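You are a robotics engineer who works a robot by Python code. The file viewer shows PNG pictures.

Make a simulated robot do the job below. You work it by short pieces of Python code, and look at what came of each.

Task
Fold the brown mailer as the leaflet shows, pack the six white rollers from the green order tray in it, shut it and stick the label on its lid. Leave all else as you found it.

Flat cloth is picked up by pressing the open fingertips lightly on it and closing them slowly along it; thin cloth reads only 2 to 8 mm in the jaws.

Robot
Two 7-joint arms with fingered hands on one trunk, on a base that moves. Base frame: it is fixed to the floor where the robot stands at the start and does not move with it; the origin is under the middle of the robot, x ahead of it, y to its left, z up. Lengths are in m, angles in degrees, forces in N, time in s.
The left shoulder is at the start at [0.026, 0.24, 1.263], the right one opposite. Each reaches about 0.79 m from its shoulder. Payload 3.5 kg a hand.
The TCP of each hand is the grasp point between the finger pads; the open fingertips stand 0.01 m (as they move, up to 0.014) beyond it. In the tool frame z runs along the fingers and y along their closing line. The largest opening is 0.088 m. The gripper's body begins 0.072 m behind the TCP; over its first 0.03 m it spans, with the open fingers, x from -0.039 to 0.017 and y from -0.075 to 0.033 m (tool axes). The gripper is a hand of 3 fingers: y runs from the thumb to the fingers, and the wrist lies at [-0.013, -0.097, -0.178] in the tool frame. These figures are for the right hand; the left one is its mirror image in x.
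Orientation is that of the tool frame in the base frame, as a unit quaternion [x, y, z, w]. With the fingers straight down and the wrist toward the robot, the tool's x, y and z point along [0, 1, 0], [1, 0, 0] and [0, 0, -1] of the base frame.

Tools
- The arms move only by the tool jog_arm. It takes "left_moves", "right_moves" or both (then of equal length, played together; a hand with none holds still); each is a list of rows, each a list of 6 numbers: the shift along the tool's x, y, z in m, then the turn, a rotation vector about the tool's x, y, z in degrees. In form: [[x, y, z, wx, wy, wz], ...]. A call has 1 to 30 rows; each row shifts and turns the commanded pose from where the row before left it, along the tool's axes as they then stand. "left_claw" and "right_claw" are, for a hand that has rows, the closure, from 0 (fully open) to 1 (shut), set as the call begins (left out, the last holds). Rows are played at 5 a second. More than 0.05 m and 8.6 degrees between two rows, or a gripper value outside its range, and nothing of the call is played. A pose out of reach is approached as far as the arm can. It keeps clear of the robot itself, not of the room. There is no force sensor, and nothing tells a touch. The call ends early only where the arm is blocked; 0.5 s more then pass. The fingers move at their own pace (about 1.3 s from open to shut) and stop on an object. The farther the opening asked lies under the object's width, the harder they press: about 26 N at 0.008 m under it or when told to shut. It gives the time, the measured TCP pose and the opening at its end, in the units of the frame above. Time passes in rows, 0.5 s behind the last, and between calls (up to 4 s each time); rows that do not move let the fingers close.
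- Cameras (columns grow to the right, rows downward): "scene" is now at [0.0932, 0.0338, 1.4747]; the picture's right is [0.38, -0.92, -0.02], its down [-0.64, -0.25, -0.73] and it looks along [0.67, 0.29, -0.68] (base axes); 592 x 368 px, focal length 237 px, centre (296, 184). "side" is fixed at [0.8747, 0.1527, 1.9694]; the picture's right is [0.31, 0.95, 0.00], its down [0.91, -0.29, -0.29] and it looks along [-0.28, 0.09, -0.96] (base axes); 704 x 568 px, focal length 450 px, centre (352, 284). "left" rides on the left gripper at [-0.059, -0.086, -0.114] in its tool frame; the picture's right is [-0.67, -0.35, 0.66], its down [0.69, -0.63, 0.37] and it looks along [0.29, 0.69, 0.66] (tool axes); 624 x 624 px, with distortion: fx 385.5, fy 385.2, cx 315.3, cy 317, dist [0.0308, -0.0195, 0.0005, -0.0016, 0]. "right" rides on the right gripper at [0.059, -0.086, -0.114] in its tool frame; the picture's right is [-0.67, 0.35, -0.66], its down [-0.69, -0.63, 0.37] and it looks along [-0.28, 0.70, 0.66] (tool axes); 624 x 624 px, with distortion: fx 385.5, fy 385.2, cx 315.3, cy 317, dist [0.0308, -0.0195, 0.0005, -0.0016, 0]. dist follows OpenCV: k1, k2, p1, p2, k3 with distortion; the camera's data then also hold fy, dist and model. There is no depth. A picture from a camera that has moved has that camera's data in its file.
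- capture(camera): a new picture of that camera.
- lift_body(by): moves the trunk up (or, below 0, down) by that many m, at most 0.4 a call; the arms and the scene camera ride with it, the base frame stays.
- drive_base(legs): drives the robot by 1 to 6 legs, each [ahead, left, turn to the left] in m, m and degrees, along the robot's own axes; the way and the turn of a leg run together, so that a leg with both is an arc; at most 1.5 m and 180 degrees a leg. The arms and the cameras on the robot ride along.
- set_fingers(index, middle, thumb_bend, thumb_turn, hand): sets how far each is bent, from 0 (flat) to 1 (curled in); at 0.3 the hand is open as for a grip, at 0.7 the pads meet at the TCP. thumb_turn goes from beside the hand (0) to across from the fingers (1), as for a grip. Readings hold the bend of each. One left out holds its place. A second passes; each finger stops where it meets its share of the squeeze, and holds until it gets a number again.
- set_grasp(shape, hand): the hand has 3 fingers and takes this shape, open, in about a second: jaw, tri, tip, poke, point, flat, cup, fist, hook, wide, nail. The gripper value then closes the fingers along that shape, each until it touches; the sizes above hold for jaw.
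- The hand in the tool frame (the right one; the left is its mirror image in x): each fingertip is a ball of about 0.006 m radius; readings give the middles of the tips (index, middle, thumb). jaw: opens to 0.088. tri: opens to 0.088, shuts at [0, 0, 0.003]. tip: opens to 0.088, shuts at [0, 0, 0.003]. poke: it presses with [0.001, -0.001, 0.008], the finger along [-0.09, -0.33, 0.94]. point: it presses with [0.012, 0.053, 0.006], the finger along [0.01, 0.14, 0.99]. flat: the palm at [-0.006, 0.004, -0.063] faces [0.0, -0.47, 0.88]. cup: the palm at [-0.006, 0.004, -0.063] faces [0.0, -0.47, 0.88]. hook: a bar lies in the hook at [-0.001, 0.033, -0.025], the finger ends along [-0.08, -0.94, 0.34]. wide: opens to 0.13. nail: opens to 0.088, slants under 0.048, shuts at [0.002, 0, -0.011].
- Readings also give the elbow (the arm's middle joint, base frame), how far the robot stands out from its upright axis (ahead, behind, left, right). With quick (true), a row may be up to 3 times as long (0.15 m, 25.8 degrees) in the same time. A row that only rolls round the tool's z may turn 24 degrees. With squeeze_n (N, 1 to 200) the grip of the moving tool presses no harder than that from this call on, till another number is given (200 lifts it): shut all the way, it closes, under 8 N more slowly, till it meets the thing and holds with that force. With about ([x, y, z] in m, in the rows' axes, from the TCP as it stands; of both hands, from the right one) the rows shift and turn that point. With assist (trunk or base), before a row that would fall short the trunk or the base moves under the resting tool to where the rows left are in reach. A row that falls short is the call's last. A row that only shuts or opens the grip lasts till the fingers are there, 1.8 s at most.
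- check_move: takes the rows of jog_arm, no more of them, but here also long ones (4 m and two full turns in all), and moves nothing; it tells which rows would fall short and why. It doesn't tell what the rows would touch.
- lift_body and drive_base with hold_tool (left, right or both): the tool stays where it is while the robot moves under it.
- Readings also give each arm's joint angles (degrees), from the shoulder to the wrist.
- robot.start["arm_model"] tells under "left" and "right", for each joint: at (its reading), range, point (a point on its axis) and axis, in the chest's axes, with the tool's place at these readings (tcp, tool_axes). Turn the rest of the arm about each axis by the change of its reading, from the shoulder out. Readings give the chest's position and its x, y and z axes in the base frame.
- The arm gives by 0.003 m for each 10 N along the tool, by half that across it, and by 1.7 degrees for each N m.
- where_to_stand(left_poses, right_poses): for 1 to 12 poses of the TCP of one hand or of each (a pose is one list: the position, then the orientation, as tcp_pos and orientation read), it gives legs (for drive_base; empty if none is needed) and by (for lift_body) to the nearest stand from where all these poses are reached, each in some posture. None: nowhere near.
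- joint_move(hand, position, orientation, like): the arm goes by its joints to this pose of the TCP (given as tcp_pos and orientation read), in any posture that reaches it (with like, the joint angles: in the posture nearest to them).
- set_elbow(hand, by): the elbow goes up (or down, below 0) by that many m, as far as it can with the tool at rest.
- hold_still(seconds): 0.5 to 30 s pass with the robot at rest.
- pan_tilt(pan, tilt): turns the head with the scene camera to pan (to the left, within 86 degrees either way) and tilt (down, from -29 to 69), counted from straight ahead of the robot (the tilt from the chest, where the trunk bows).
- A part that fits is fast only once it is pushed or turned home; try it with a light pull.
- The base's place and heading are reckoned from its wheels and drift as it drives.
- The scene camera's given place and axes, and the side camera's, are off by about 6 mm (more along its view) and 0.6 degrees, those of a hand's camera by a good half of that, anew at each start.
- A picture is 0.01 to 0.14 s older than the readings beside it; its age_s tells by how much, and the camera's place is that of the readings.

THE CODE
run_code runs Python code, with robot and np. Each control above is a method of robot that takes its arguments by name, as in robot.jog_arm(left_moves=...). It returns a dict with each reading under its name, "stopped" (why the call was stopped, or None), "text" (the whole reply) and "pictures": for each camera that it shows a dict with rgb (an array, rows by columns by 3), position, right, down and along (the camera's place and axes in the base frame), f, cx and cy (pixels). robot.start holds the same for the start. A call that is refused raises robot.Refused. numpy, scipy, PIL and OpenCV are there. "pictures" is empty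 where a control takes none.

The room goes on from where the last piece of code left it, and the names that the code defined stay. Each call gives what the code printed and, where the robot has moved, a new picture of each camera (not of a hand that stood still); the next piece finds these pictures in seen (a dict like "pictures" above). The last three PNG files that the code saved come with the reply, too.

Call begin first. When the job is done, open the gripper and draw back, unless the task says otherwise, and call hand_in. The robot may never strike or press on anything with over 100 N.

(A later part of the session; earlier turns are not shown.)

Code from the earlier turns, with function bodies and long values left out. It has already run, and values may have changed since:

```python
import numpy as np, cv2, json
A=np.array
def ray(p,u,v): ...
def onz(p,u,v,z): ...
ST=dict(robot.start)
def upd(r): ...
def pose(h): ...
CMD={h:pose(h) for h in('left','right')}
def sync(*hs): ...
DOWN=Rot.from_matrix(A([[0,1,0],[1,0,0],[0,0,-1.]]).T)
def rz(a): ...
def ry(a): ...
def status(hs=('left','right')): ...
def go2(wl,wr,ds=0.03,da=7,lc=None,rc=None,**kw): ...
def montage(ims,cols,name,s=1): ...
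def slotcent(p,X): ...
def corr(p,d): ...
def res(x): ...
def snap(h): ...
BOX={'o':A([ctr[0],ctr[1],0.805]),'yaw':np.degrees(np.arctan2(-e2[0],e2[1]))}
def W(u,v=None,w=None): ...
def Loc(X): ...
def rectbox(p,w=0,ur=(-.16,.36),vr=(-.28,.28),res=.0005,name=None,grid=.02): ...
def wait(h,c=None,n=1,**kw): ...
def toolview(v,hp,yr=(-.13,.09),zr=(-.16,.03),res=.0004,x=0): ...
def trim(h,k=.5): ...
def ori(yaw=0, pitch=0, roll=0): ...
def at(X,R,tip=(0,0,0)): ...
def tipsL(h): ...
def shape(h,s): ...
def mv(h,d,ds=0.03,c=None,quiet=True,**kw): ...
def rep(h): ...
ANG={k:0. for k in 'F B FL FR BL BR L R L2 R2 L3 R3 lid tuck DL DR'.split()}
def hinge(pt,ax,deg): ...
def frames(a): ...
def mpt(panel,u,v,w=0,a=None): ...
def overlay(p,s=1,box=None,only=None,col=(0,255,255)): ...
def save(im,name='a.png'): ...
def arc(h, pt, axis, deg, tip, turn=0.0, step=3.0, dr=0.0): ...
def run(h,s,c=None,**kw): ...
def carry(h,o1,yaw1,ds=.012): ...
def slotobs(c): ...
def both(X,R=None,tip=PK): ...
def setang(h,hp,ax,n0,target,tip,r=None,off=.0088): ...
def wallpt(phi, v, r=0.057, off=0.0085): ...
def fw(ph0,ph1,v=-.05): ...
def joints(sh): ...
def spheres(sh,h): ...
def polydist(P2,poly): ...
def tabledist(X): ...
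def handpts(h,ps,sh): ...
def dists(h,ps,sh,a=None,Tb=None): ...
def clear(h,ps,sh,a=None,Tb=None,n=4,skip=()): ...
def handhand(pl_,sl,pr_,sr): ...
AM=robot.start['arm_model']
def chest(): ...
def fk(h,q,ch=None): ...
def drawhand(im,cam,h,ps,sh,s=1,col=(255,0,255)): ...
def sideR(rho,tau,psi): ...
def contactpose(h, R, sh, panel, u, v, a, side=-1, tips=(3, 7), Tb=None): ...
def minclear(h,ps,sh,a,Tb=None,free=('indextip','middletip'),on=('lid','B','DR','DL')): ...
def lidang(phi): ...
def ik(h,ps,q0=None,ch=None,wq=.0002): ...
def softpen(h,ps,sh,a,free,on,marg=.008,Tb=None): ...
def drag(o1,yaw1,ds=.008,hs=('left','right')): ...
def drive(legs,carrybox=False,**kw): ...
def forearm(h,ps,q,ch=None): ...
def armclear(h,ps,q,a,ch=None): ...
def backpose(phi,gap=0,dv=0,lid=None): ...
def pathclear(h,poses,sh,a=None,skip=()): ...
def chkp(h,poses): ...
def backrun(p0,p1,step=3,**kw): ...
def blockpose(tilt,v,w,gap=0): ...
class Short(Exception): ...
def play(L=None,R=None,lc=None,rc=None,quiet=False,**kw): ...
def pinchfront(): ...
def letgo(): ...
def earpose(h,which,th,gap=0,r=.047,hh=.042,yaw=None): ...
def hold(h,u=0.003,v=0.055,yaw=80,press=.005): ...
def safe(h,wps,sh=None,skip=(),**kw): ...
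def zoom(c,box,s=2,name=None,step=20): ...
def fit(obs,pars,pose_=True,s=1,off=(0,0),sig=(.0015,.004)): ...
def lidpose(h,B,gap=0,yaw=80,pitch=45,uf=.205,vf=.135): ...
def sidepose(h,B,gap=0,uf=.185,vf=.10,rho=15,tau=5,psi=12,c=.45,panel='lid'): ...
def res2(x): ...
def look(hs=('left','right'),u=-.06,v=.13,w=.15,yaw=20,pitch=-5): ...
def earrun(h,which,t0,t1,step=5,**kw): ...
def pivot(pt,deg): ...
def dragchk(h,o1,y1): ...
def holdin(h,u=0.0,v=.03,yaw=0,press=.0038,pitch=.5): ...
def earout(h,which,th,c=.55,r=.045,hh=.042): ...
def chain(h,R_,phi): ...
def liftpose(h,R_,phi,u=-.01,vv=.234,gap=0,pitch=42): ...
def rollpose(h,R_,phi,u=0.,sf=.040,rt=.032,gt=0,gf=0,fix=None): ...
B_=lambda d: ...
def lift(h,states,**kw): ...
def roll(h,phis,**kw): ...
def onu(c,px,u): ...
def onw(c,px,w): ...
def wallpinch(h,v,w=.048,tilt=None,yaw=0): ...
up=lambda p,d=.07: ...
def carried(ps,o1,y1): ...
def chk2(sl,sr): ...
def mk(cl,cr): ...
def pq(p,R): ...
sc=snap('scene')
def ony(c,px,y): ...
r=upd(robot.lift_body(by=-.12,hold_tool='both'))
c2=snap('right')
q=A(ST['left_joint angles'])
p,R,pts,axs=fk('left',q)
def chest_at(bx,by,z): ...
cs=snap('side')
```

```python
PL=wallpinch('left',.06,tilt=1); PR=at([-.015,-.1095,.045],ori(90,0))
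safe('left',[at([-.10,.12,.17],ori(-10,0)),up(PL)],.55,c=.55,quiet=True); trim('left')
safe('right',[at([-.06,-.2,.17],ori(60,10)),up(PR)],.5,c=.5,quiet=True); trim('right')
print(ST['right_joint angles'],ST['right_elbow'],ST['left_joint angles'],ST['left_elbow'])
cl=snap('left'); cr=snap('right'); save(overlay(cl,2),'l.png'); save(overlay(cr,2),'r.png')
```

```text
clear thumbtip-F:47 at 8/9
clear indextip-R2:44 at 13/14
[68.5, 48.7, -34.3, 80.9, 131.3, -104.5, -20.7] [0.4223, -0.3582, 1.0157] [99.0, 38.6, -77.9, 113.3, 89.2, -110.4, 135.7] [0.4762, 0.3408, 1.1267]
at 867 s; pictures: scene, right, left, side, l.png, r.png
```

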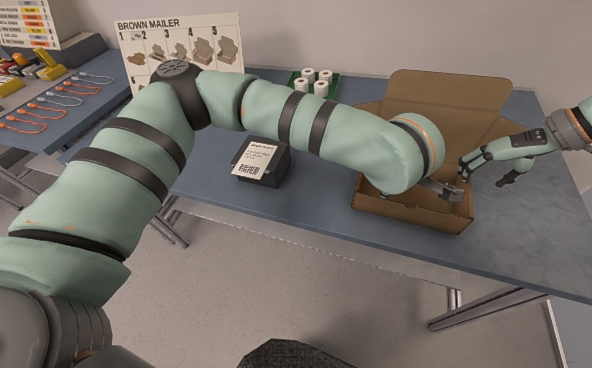

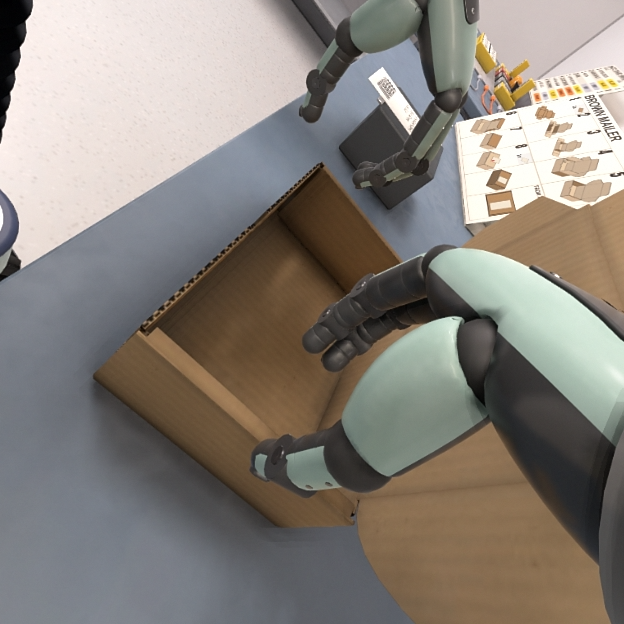

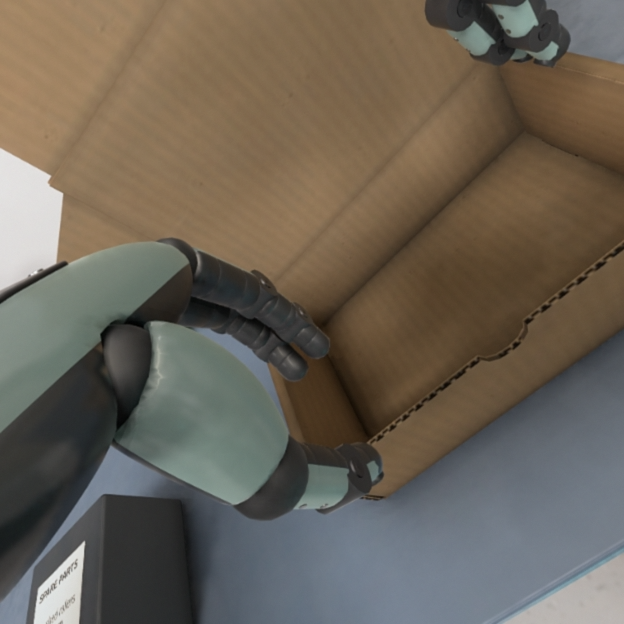

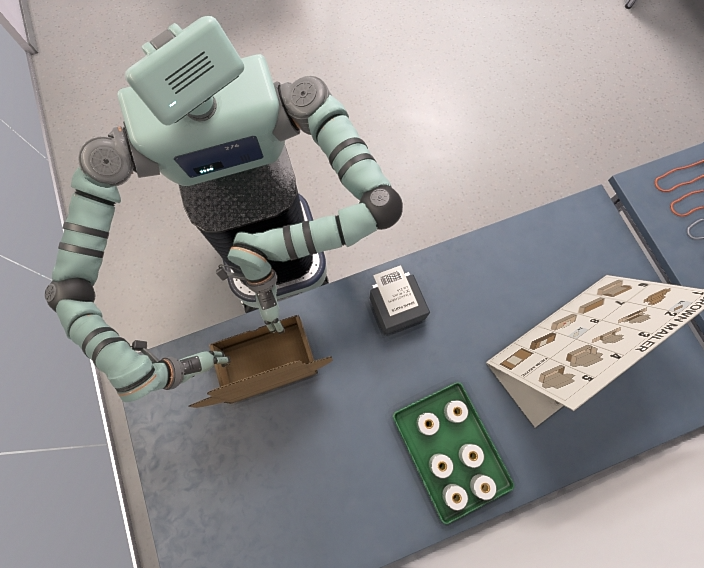

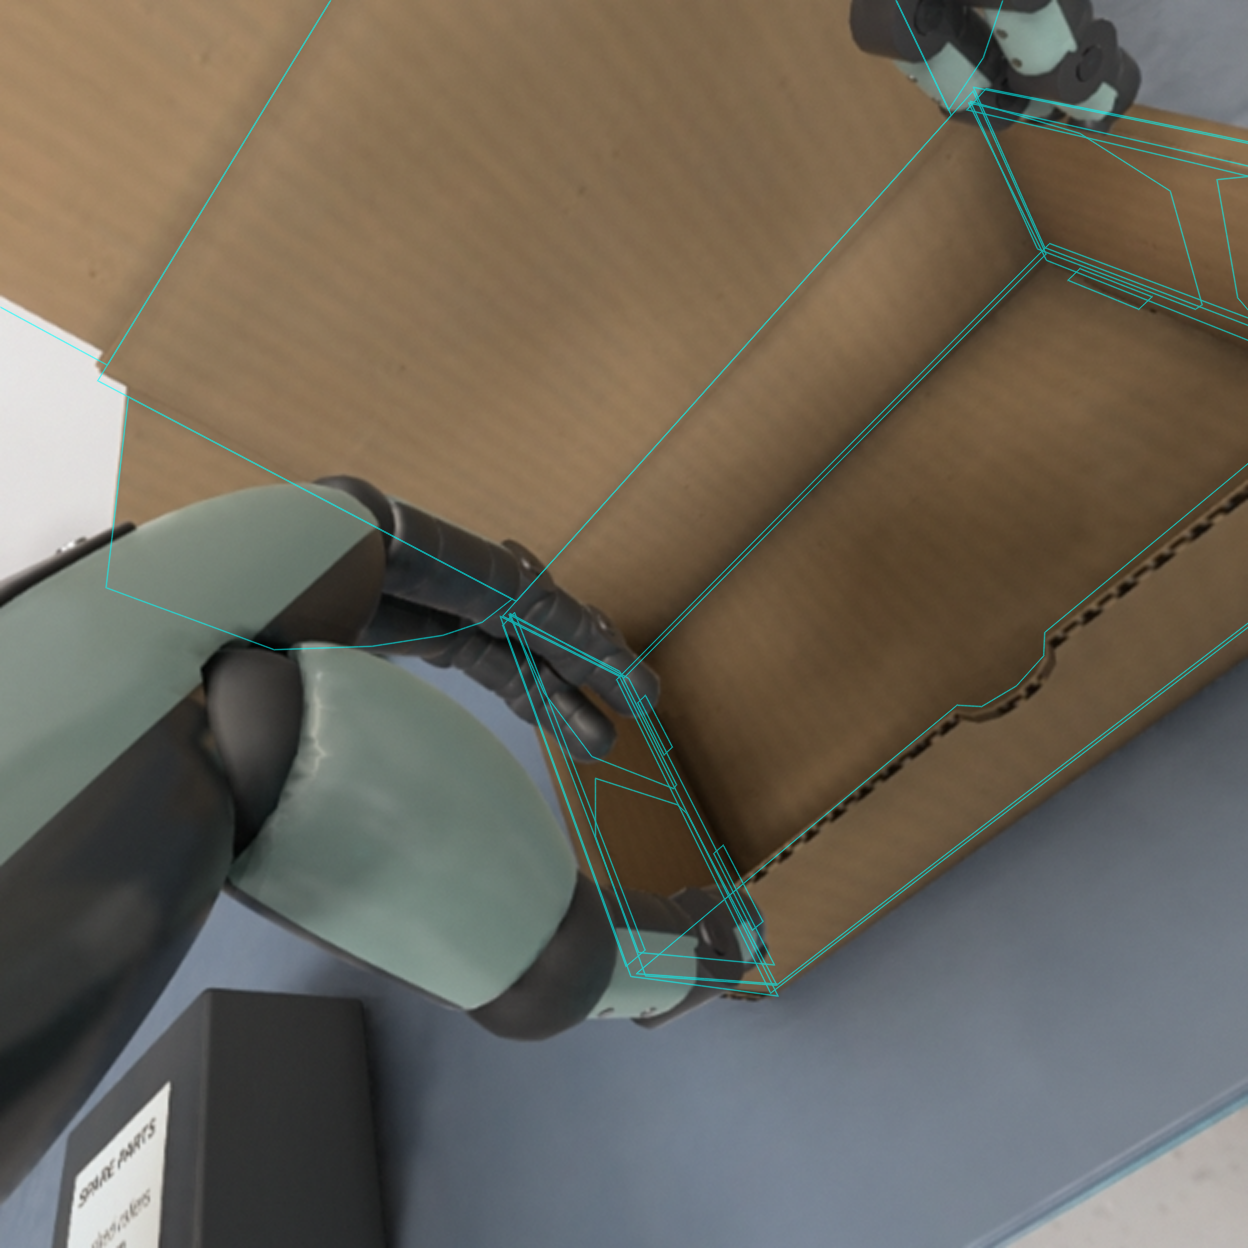

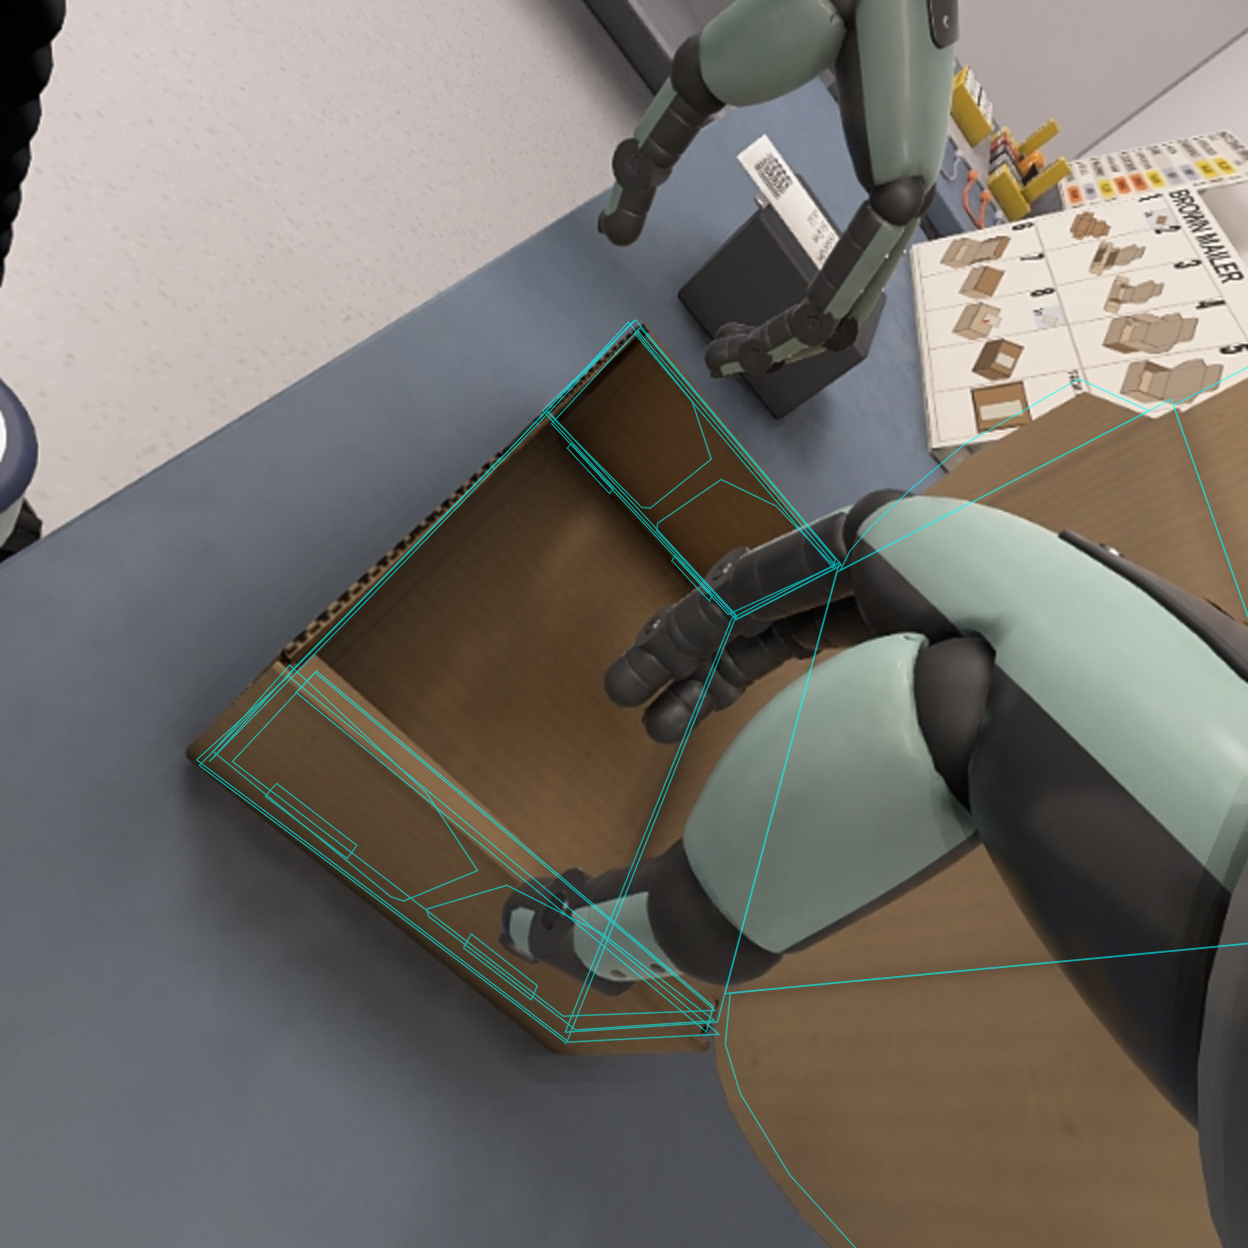

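```python
import inspect
status()
print(BOX, ANG)
```

```text
left p [0.5845 0.0464 0.9176] err mm [ 0.7  0.1 -1. ] rot [ 0.  -0.   0.2] w 0.0402 J [99.0, 38.6, -77.9, 113.3, 89.2, -110.4, 135.7]
right p [ 0.648  -0.1221  0.9163] err mm [-1.4 -1.  -0.6] rot [-0.   0.  -0.1] w 0.0425 J [68.5, 48.7, -34.3, 80.9, 131.3, -104.5, -20.7]
{'o': array([ 0.66  , -0.01  ,  0.8025]), 'yaw': 3} {'F': 87.38014319128918, 'B': 89.93465757014688, 'FL': 90, 'FR': 87, 'BL': 90, 'BR': 89.88916456489129, 'L': 90, 'R': 90, 'L2': 90, 'R2': 90, 'L3': 90, 'R3': 90, 'lid': 0.25515841651538734, 'tuck': 0.0, 'DL': 0.0, 'DR': 0.0}
at 867 s; pictures: none, as the robot has not moved
```

```python
import dis
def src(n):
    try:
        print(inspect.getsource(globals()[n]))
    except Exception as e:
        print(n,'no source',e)
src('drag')
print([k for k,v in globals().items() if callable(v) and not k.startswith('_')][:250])
print(PL,PR)
print(pose('left'),CMD['left'])
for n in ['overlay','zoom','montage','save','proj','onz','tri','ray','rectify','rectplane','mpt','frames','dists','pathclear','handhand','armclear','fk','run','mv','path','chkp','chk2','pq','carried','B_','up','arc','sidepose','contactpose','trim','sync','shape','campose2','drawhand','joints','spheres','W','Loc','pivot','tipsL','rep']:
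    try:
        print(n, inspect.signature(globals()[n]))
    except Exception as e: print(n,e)
```

```text
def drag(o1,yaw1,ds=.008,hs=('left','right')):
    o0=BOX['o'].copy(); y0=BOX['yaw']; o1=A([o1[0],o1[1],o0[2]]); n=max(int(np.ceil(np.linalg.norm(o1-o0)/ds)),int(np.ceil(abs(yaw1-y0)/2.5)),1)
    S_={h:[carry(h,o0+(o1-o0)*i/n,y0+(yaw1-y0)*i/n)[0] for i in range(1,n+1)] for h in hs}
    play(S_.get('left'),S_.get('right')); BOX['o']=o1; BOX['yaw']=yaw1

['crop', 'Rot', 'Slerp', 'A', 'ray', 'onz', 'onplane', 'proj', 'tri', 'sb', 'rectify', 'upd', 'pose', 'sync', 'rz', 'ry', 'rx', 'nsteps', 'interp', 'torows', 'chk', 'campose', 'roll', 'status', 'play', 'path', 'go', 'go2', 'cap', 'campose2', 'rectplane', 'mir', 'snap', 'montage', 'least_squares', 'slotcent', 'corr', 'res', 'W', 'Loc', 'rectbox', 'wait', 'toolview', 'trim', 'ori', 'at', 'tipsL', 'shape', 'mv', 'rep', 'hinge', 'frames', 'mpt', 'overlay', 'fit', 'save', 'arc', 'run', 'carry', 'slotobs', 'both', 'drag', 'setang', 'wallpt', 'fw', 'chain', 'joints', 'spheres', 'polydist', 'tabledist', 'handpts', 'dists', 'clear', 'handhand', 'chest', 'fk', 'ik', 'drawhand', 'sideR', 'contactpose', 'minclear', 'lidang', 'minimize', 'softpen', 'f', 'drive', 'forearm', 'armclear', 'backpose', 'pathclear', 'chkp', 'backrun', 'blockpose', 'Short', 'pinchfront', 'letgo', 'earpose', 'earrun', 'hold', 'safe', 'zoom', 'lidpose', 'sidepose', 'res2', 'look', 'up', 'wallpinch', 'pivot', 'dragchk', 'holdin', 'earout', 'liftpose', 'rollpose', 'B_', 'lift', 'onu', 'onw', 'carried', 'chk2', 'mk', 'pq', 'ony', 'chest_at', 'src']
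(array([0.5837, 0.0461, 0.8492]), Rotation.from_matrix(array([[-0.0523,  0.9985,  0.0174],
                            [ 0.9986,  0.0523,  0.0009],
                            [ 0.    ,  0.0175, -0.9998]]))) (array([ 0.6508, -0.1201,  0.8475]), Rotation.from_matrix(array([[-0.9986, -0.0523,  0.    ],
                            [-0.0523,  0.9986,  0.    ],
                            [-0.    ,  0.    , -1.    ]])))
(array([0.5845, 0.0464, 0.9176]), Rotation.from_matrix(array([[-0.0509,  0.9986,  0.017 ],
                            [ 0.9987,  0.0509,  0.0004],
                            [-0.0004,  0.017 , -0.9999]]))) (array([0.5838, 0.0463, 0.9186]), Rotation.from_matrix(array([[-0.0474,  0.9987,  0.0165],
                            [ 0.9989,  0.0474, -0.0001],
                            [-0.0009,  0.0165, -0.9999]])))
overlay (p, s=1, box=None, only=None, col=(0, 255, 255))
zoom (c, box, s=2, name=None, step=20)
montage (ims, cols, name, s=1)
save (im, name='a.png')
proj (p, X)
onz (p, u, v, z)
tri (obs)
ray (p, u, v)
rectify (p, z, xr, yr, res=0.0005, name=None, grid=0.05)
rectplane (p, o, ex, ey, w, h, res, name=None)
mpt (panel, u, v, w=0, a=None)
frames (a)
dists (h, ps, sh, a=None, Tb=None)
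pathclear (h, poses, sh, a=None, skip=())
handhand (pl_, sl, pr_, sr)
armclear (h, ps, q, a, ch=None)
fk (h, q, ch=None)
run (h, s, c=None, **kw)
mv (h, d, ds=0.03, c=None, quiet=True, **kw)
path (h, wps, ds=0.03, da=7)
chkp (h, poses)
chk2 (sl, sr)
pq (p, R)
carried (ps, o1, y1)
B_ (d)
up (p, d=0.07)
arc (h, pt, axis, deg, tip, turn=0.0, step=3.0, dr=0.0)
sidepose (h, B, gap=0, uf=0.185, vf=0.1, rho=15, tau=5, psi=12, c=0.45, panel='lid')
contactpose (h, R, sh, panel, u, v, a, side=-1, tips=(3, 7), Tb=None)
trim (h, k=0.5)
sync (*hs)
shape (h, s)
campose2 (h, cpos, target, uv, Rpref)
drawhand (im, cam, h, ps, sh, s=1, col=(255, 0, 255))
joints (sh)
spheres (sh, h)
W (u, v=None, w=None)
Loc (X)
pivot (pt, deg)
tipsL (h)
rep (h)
at 867 s; pictures: none, as the robot has not moved
```

```python
cs=snap('side'); cc=snap('scene')
from PIL import Image
save(Image.fromarray(cs['rgb']).resize((1408,1136),Image.LANCZOS),'a.png')
save(Image.fromarray(cc['rgb']).resize((1184,736),Image.LANCZOS),'b.png')
```

```text
Traceback (most recent call last):
  File "code154", line 3, in <module>
    save(Image.fromarray(cs['rgb']).resize((1408,1136),Image.LANCZOS),'a.png')
    ~~~~^^^^^^^^^^^^^^^^^^^^^^^^^^^^^^^^^^^^^^^^^^^^^^^^^^^^^^^^^^^^^^^^^^^^^^
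  File "code22", line 52, in save
    def save(im,name='a.png'): Image.fromarray(im).save(name)
                               ~~~~~~~~~~~~~~~^^^^
TypeError: a bytes-like object is required, not 'Image'
at 867 s; pictures: none, as the robot has not moved
```

```python
save(overlay(cs,2),'a.png'); save(cv2.resize(cc['rgb'],None,fx=2,fy=2,interpolation=cv2.INTER_CUBIC),'b.png')
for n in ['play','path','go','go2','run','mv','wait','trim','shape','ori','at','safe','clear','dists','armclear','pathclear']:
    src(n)
```

```text
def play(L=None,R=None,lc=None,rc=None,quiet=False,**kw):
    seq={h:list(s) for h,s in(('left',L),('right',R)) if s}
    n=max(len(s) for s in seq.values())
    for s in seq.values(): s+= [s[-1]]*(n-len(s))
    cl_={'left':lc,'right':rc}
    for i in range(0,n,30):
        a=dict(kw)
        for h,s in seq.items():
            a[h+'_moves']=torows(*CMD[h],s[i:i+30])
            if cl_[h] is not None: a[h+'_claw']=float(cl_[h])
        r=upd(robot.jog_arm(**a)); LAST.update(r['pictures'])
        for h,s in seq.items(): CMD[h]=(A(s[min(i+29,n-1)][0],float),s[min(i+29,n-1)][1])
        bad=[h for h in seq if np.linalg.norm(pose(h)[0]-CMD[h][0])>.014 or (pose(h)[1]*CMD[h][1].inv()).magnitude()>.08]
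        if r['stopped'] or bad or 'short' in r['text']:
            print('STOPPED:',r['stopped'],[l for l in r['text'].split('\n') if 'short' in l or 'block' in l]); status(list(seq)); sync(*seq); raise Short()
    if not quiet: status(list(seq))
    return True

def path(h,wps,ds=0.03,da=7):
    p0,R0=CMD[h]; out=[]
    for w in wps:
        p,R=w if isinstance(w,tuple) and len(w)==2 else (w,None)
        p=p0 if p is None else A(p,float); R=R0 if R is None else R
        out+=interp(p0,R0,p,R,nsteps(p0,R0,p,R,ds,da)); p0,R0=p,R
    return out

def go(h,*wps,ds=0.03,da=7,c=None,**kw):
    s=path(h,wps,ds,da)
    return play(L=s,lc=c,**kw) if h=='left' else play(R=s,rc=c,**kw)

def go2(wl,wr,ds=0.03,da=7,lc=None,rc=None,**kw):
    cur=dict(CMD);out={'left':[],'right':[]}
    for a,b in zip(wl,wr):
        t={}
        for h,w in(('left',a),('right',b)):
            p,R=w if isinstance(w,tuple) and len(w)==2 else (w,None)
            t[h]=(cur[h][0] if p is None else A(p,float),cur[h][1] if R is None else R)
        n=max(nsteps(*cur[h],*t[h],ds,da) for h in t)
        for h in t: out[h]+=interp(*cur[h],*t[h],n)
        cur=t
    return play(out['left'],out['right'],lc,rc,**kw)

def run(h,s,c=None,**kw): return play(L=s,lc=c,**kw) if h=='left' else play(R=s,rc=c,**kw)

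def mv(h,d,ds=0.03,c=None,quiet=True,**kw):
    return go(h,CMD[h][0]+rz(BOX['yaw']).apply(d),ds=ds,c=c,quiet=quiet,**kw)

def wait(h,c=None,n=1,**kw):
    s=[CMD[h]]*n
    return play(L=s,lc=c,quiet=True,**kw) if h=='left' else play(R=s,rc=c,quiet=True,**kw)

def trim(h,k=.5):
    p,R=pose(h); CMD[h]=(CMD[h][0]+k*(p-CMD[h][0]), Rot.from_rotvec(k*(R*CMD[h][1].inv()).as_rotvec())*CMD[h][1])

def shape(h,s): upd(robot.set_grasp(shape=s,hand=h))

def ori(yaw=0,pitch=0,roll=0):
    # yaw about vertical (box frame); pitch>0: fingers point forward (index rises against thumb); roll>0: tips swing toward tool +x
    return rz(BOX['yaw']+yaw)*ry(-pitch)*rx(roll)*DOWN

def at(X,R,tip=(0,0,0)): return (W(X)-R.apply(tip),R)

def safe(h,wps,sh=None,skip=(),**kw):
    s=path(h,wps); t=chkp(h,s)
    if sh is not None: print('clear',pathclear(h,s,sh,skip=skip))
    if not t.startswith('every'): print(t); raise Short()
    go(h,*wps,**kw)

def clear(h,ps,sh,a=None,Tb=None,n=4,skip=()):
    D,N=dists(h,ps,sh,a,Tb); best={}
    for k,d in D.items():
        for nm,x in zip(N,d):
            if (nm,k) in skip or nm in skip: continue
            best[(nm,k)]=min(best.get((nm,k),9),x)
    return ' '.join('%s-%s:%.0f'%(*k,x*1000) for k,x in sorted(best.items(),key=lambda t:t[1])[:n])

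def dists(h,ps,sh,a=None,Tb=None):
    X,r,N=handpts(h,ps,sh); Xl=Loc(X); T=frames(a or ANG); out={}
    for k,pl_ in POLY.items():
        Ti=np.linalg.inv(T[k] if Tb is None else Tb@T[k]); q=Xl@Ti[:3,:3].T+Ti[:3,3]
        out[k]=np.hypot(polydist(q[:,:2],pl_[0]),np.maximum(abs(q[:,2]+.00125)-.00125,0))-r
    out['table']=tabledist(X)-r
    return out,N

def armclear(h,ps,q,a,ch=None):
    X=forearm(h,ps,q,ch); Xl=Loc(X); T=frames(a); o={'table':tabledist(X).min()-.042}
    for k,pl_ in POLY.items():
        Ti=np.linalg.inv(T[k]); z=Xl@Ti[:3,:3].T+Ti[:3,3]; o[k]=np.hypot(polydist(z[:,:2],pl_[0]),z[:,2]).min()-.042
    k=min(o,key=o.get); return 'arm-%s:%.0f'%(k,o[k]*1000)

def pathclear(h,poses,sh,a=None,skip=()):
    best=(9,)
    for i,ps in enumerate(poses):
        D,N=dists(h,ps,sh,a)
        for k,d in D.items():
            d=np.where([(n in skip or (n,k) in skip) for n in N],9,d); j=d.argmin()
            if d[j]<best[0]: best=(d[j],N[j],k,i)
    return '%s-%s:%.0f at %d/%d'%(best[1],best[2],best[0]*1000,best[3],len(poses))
at 867 s; pictures: a.png, b.png
```

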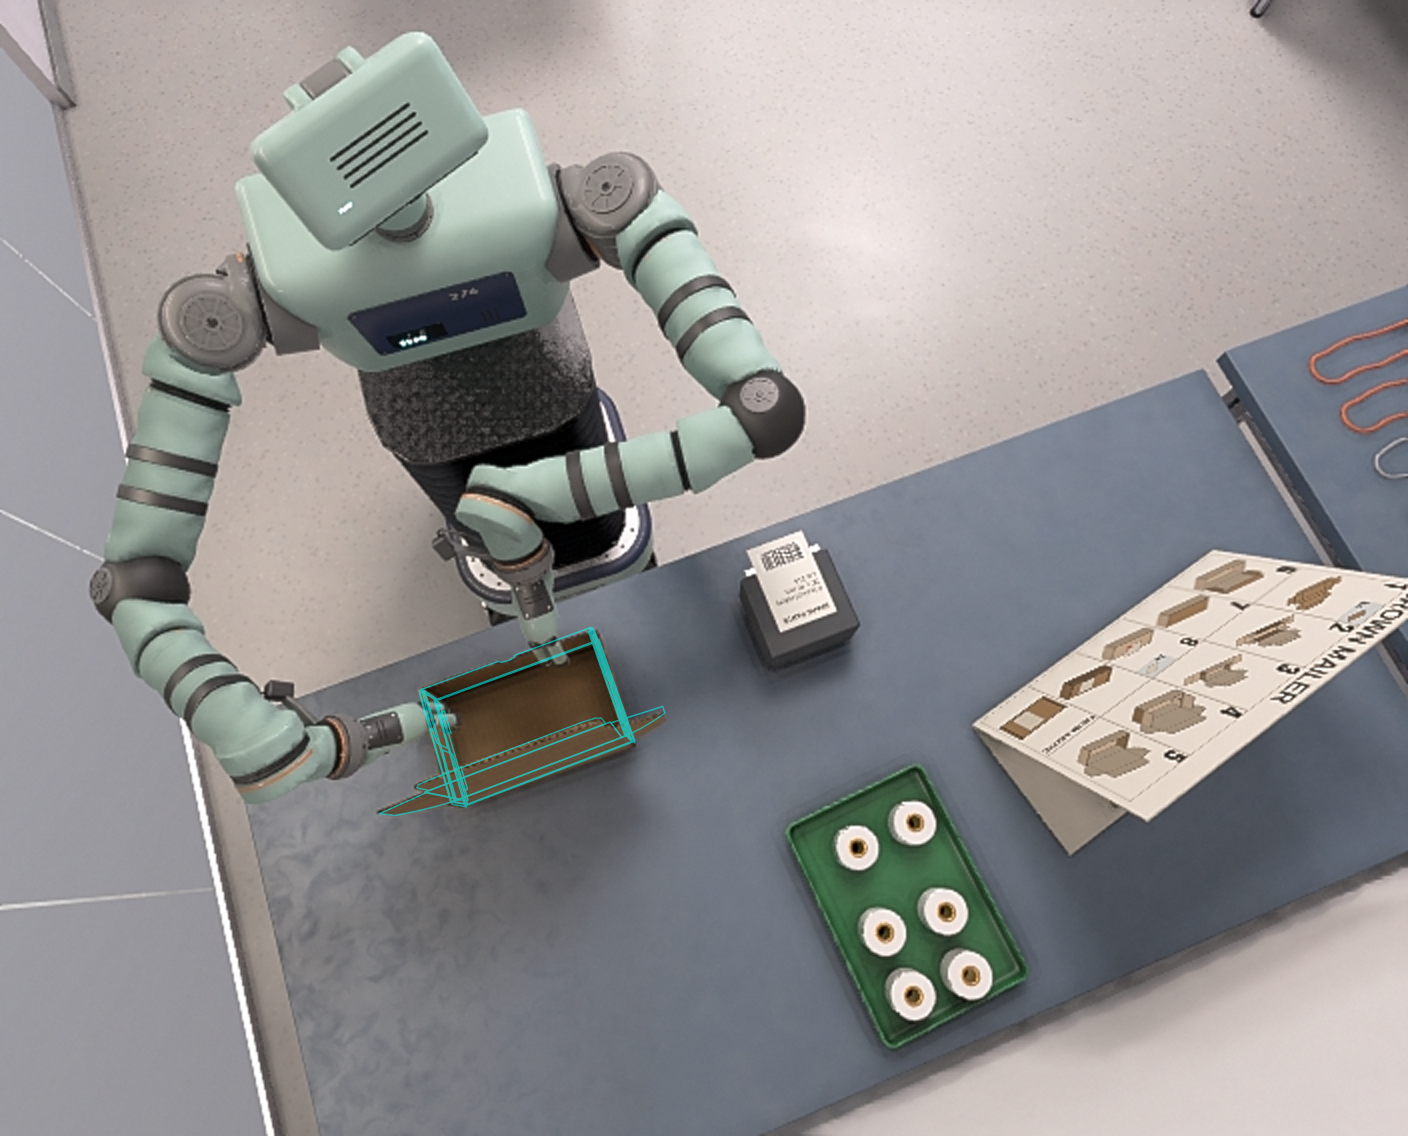

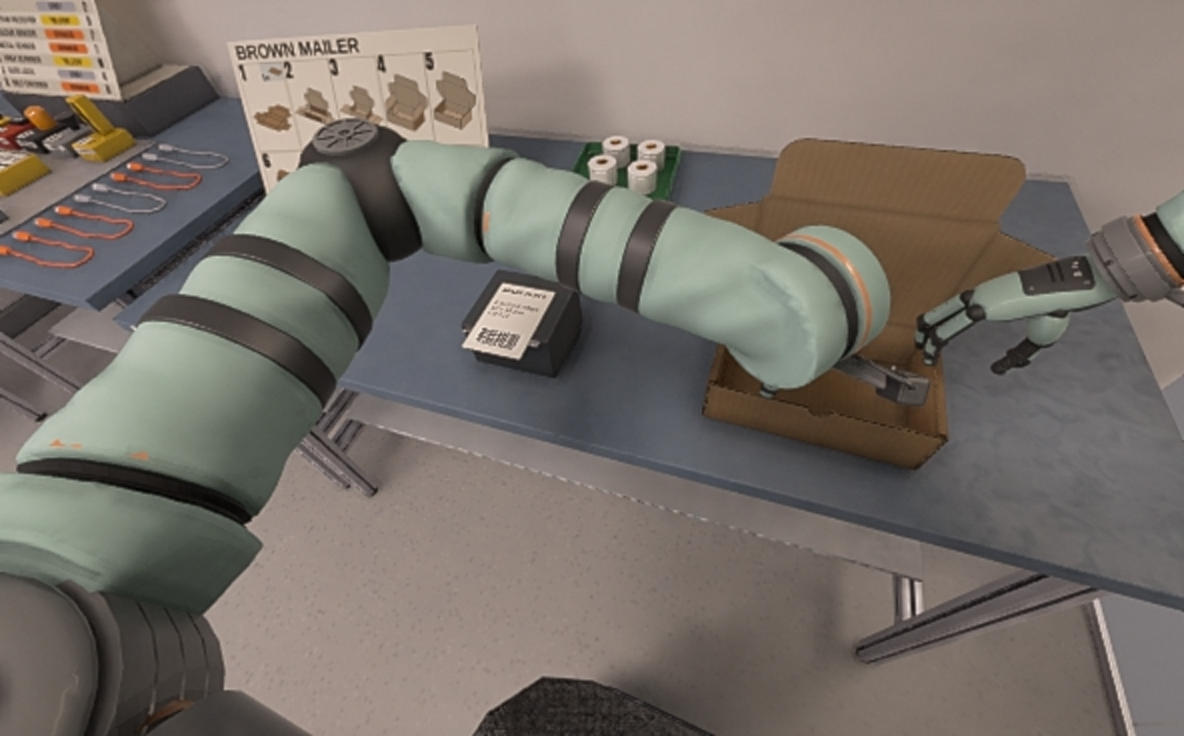

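```python
trim('left');trim('right')
print(clear('left',PL,.55),'|',clear('right',PR,.5))
go2([PL],[PR],ds=.012,quiet=True)
play([CMD['left']]*2,[CMD['right']]*2,lc=1,rc=1,quiet=True,squeeze_n=10)
rep('left');rep('right');status()
sl=[carried(PL,A([.66,-.01])+(A([.74,.03])-A([.66,-.01]))*t,3-23*t) for t in np.linspace(0,1,12)[1:]]
sr=[carried(PR,A([.66,-.01])+(A([.74,.03])-A([.66,-.01]))*t,3-23*t) for t in np.linspace(0,1,12)[1:]]
print(chk2(sl,sr))
```

```text
indextip-F:18 middletip-F:19 thumbtip-F:19 thumb-F:23 | indextip-R3:17 middletip-R3:18 thumbtip-FR:18 thumbtip-R:18
l cmd [-73.2  60.   46.7] err [0.9 1.2 1.2] tips [[-69.5, 56.4, 45.7], [-68.1, 71.6, 44.2], [-80.1, 60.8, 46.0]] bend [0.71, 0.71, 0.68, 1.0]
r cmd [ -15.  -109.5   45. ] err [ 2.   0.3 -0.2] tips [[-17.4, -102.2, 40.7], [-4.0, -102.4, 41.8], [-13.4, -120.8, 43.1]] bend [0.7, 0.7, 0.65, 1.0]
left p [0.5846 0.0473 0.8504] err mm [0.9 1.2 1.2] rot [-0.   0.   0.1] w 0.0 J [91.4, 35.9, -81.9, 111.3, 77.8, -106.4, 135.5]
right p [ 0.6527 -0.1197  0.8473] err mm [ 1.9  0.4 -0.2] rot [ 0.  -0.1 -0.3] w 0.0055 J [62.4, 44.5, -34.2, 77.6, 123.8, -99.7, -28.4]
every row is in reach
left fingertips at the last pose, as now bent (base frame): [[0.694, 0.107, 0.847], [0.699, 0.122, 0.845], [0.685, 0.115, 0.847]]
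right fingertips at the last pose, as now bent (base frame): [[0.689, -0.061, 0.845], [0.701, -0.065, 0.845], [0.686, -0.078, 0.846]]
at 872 s; pictures: scene, right, left, side
```

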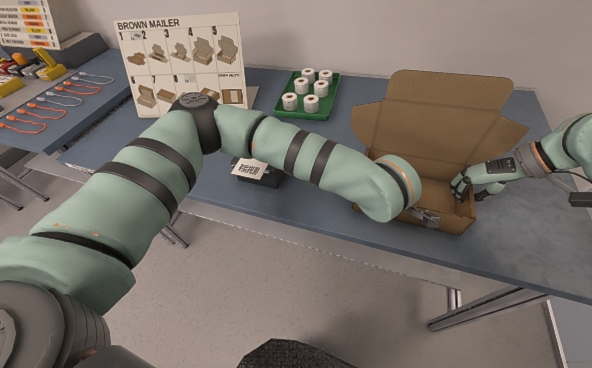

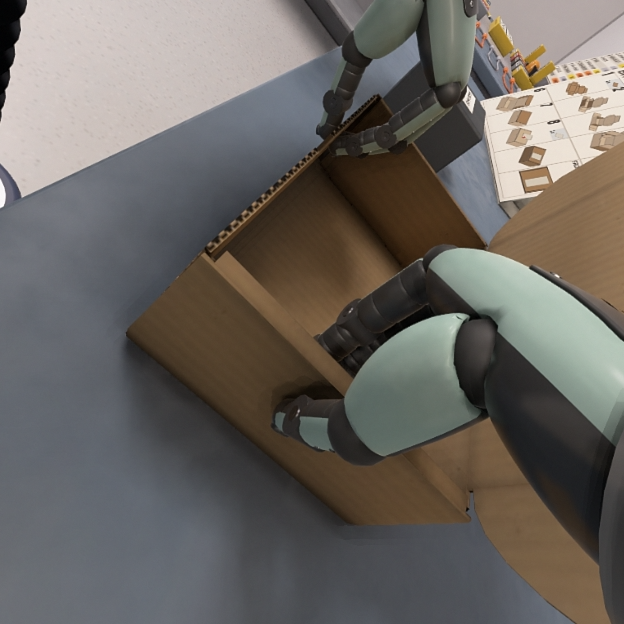

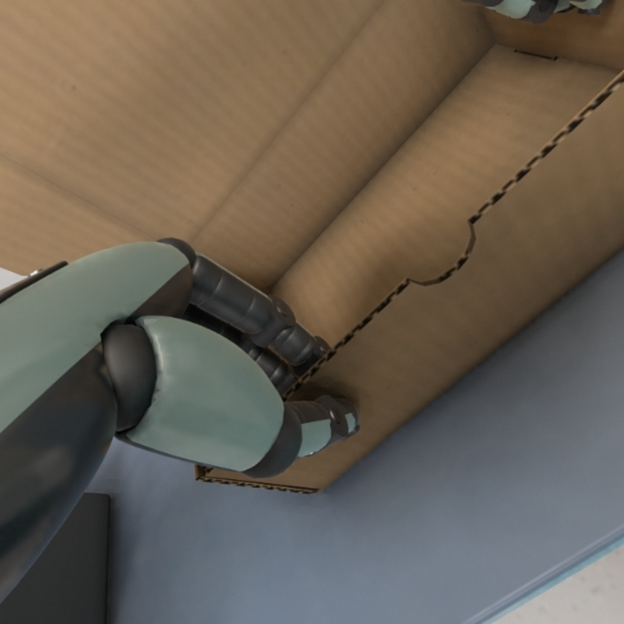

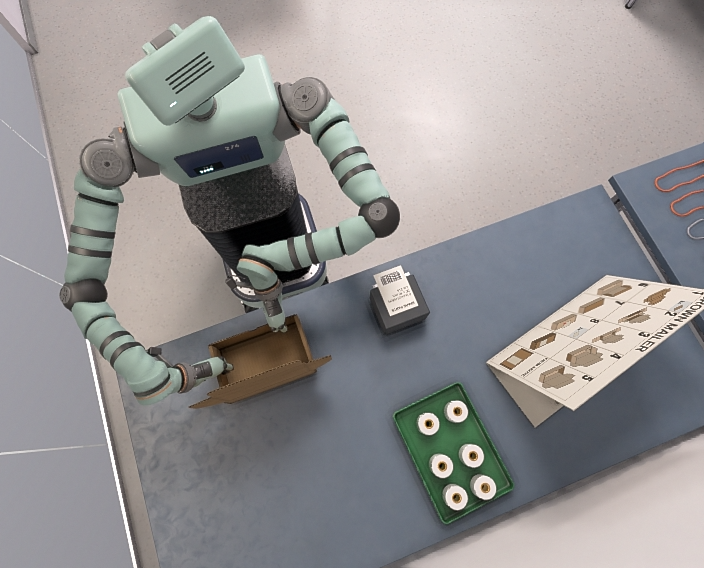

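```python
drag([.74,.03],-20)
rep('left');rep('right')
play([CMD['left']]*2,[CMD['right']]*2,lc=.55,rc=.5,quiet=True)
go2([up(CMD['left'],.09)],[up(CMD['right'],.09)],ds=.015)
cl=snap('left');cr=snap('right');cs=snap('side')
save(overlay(cl,2),'a.png');save(overlay(cr,2),'b.png')
```

```text
left p [0.6933 0.1119 0.849 ] err mm [ 1.6  0.5 -0.2] rot [ 0.1 -0.2 -0.1] w 0.0 J [84.7, 47.5, -74.6, 95.0, 70.4, -67.8, 74.8]
right p [ 0.6901 -0.0683  0.8496] err mm [ 1.6 -0.5  2.1] rot [-0.  -0.1 -0.1] w 0.004 J [65.1, 39.7, -37.1, 78.4, 104.2, -84.3, -8.2]
l cmd [-73.2  60.   46.7] err [ 1.3  1.  -0.2] tips [[-68.8, 55.5, 43.6], [-69.8, 69.6, 43.1], [-79.7, 60.6, 44.5]] bend [0.71, 0.71, 0.68, 1.0]
r cmd [ -15.  -109.5   45. ] err [1.7 0.1 2.1] tips [[-17.6, -102.5, 43.0], [-4.4, -102.3, 45.1], [-13.8, -119.9, 44.2]] bend [0.7, 0.69, 0.66, 1.0]
left p [0.6932 0.112  0.9382] err mm [ 1.5  0.6 -1. ] rot [-0.1  0.1  0. ] w 0.0378 J [93.3, 50.9, -71.1, 96.5, 84.2, -75.6, 73.5]
right p [ 0.6883 -0.0671  0.9374] err mm [-0.2  0.7 -0.1] rot [-0.  -0.1 -0.1] w 0.0428 J [74.1, 43.8, -37.0, 80.8, 113.0, -91.9, 0.7]
at 879 s; pictures: scene, right, left, side, a.png, b.png
```

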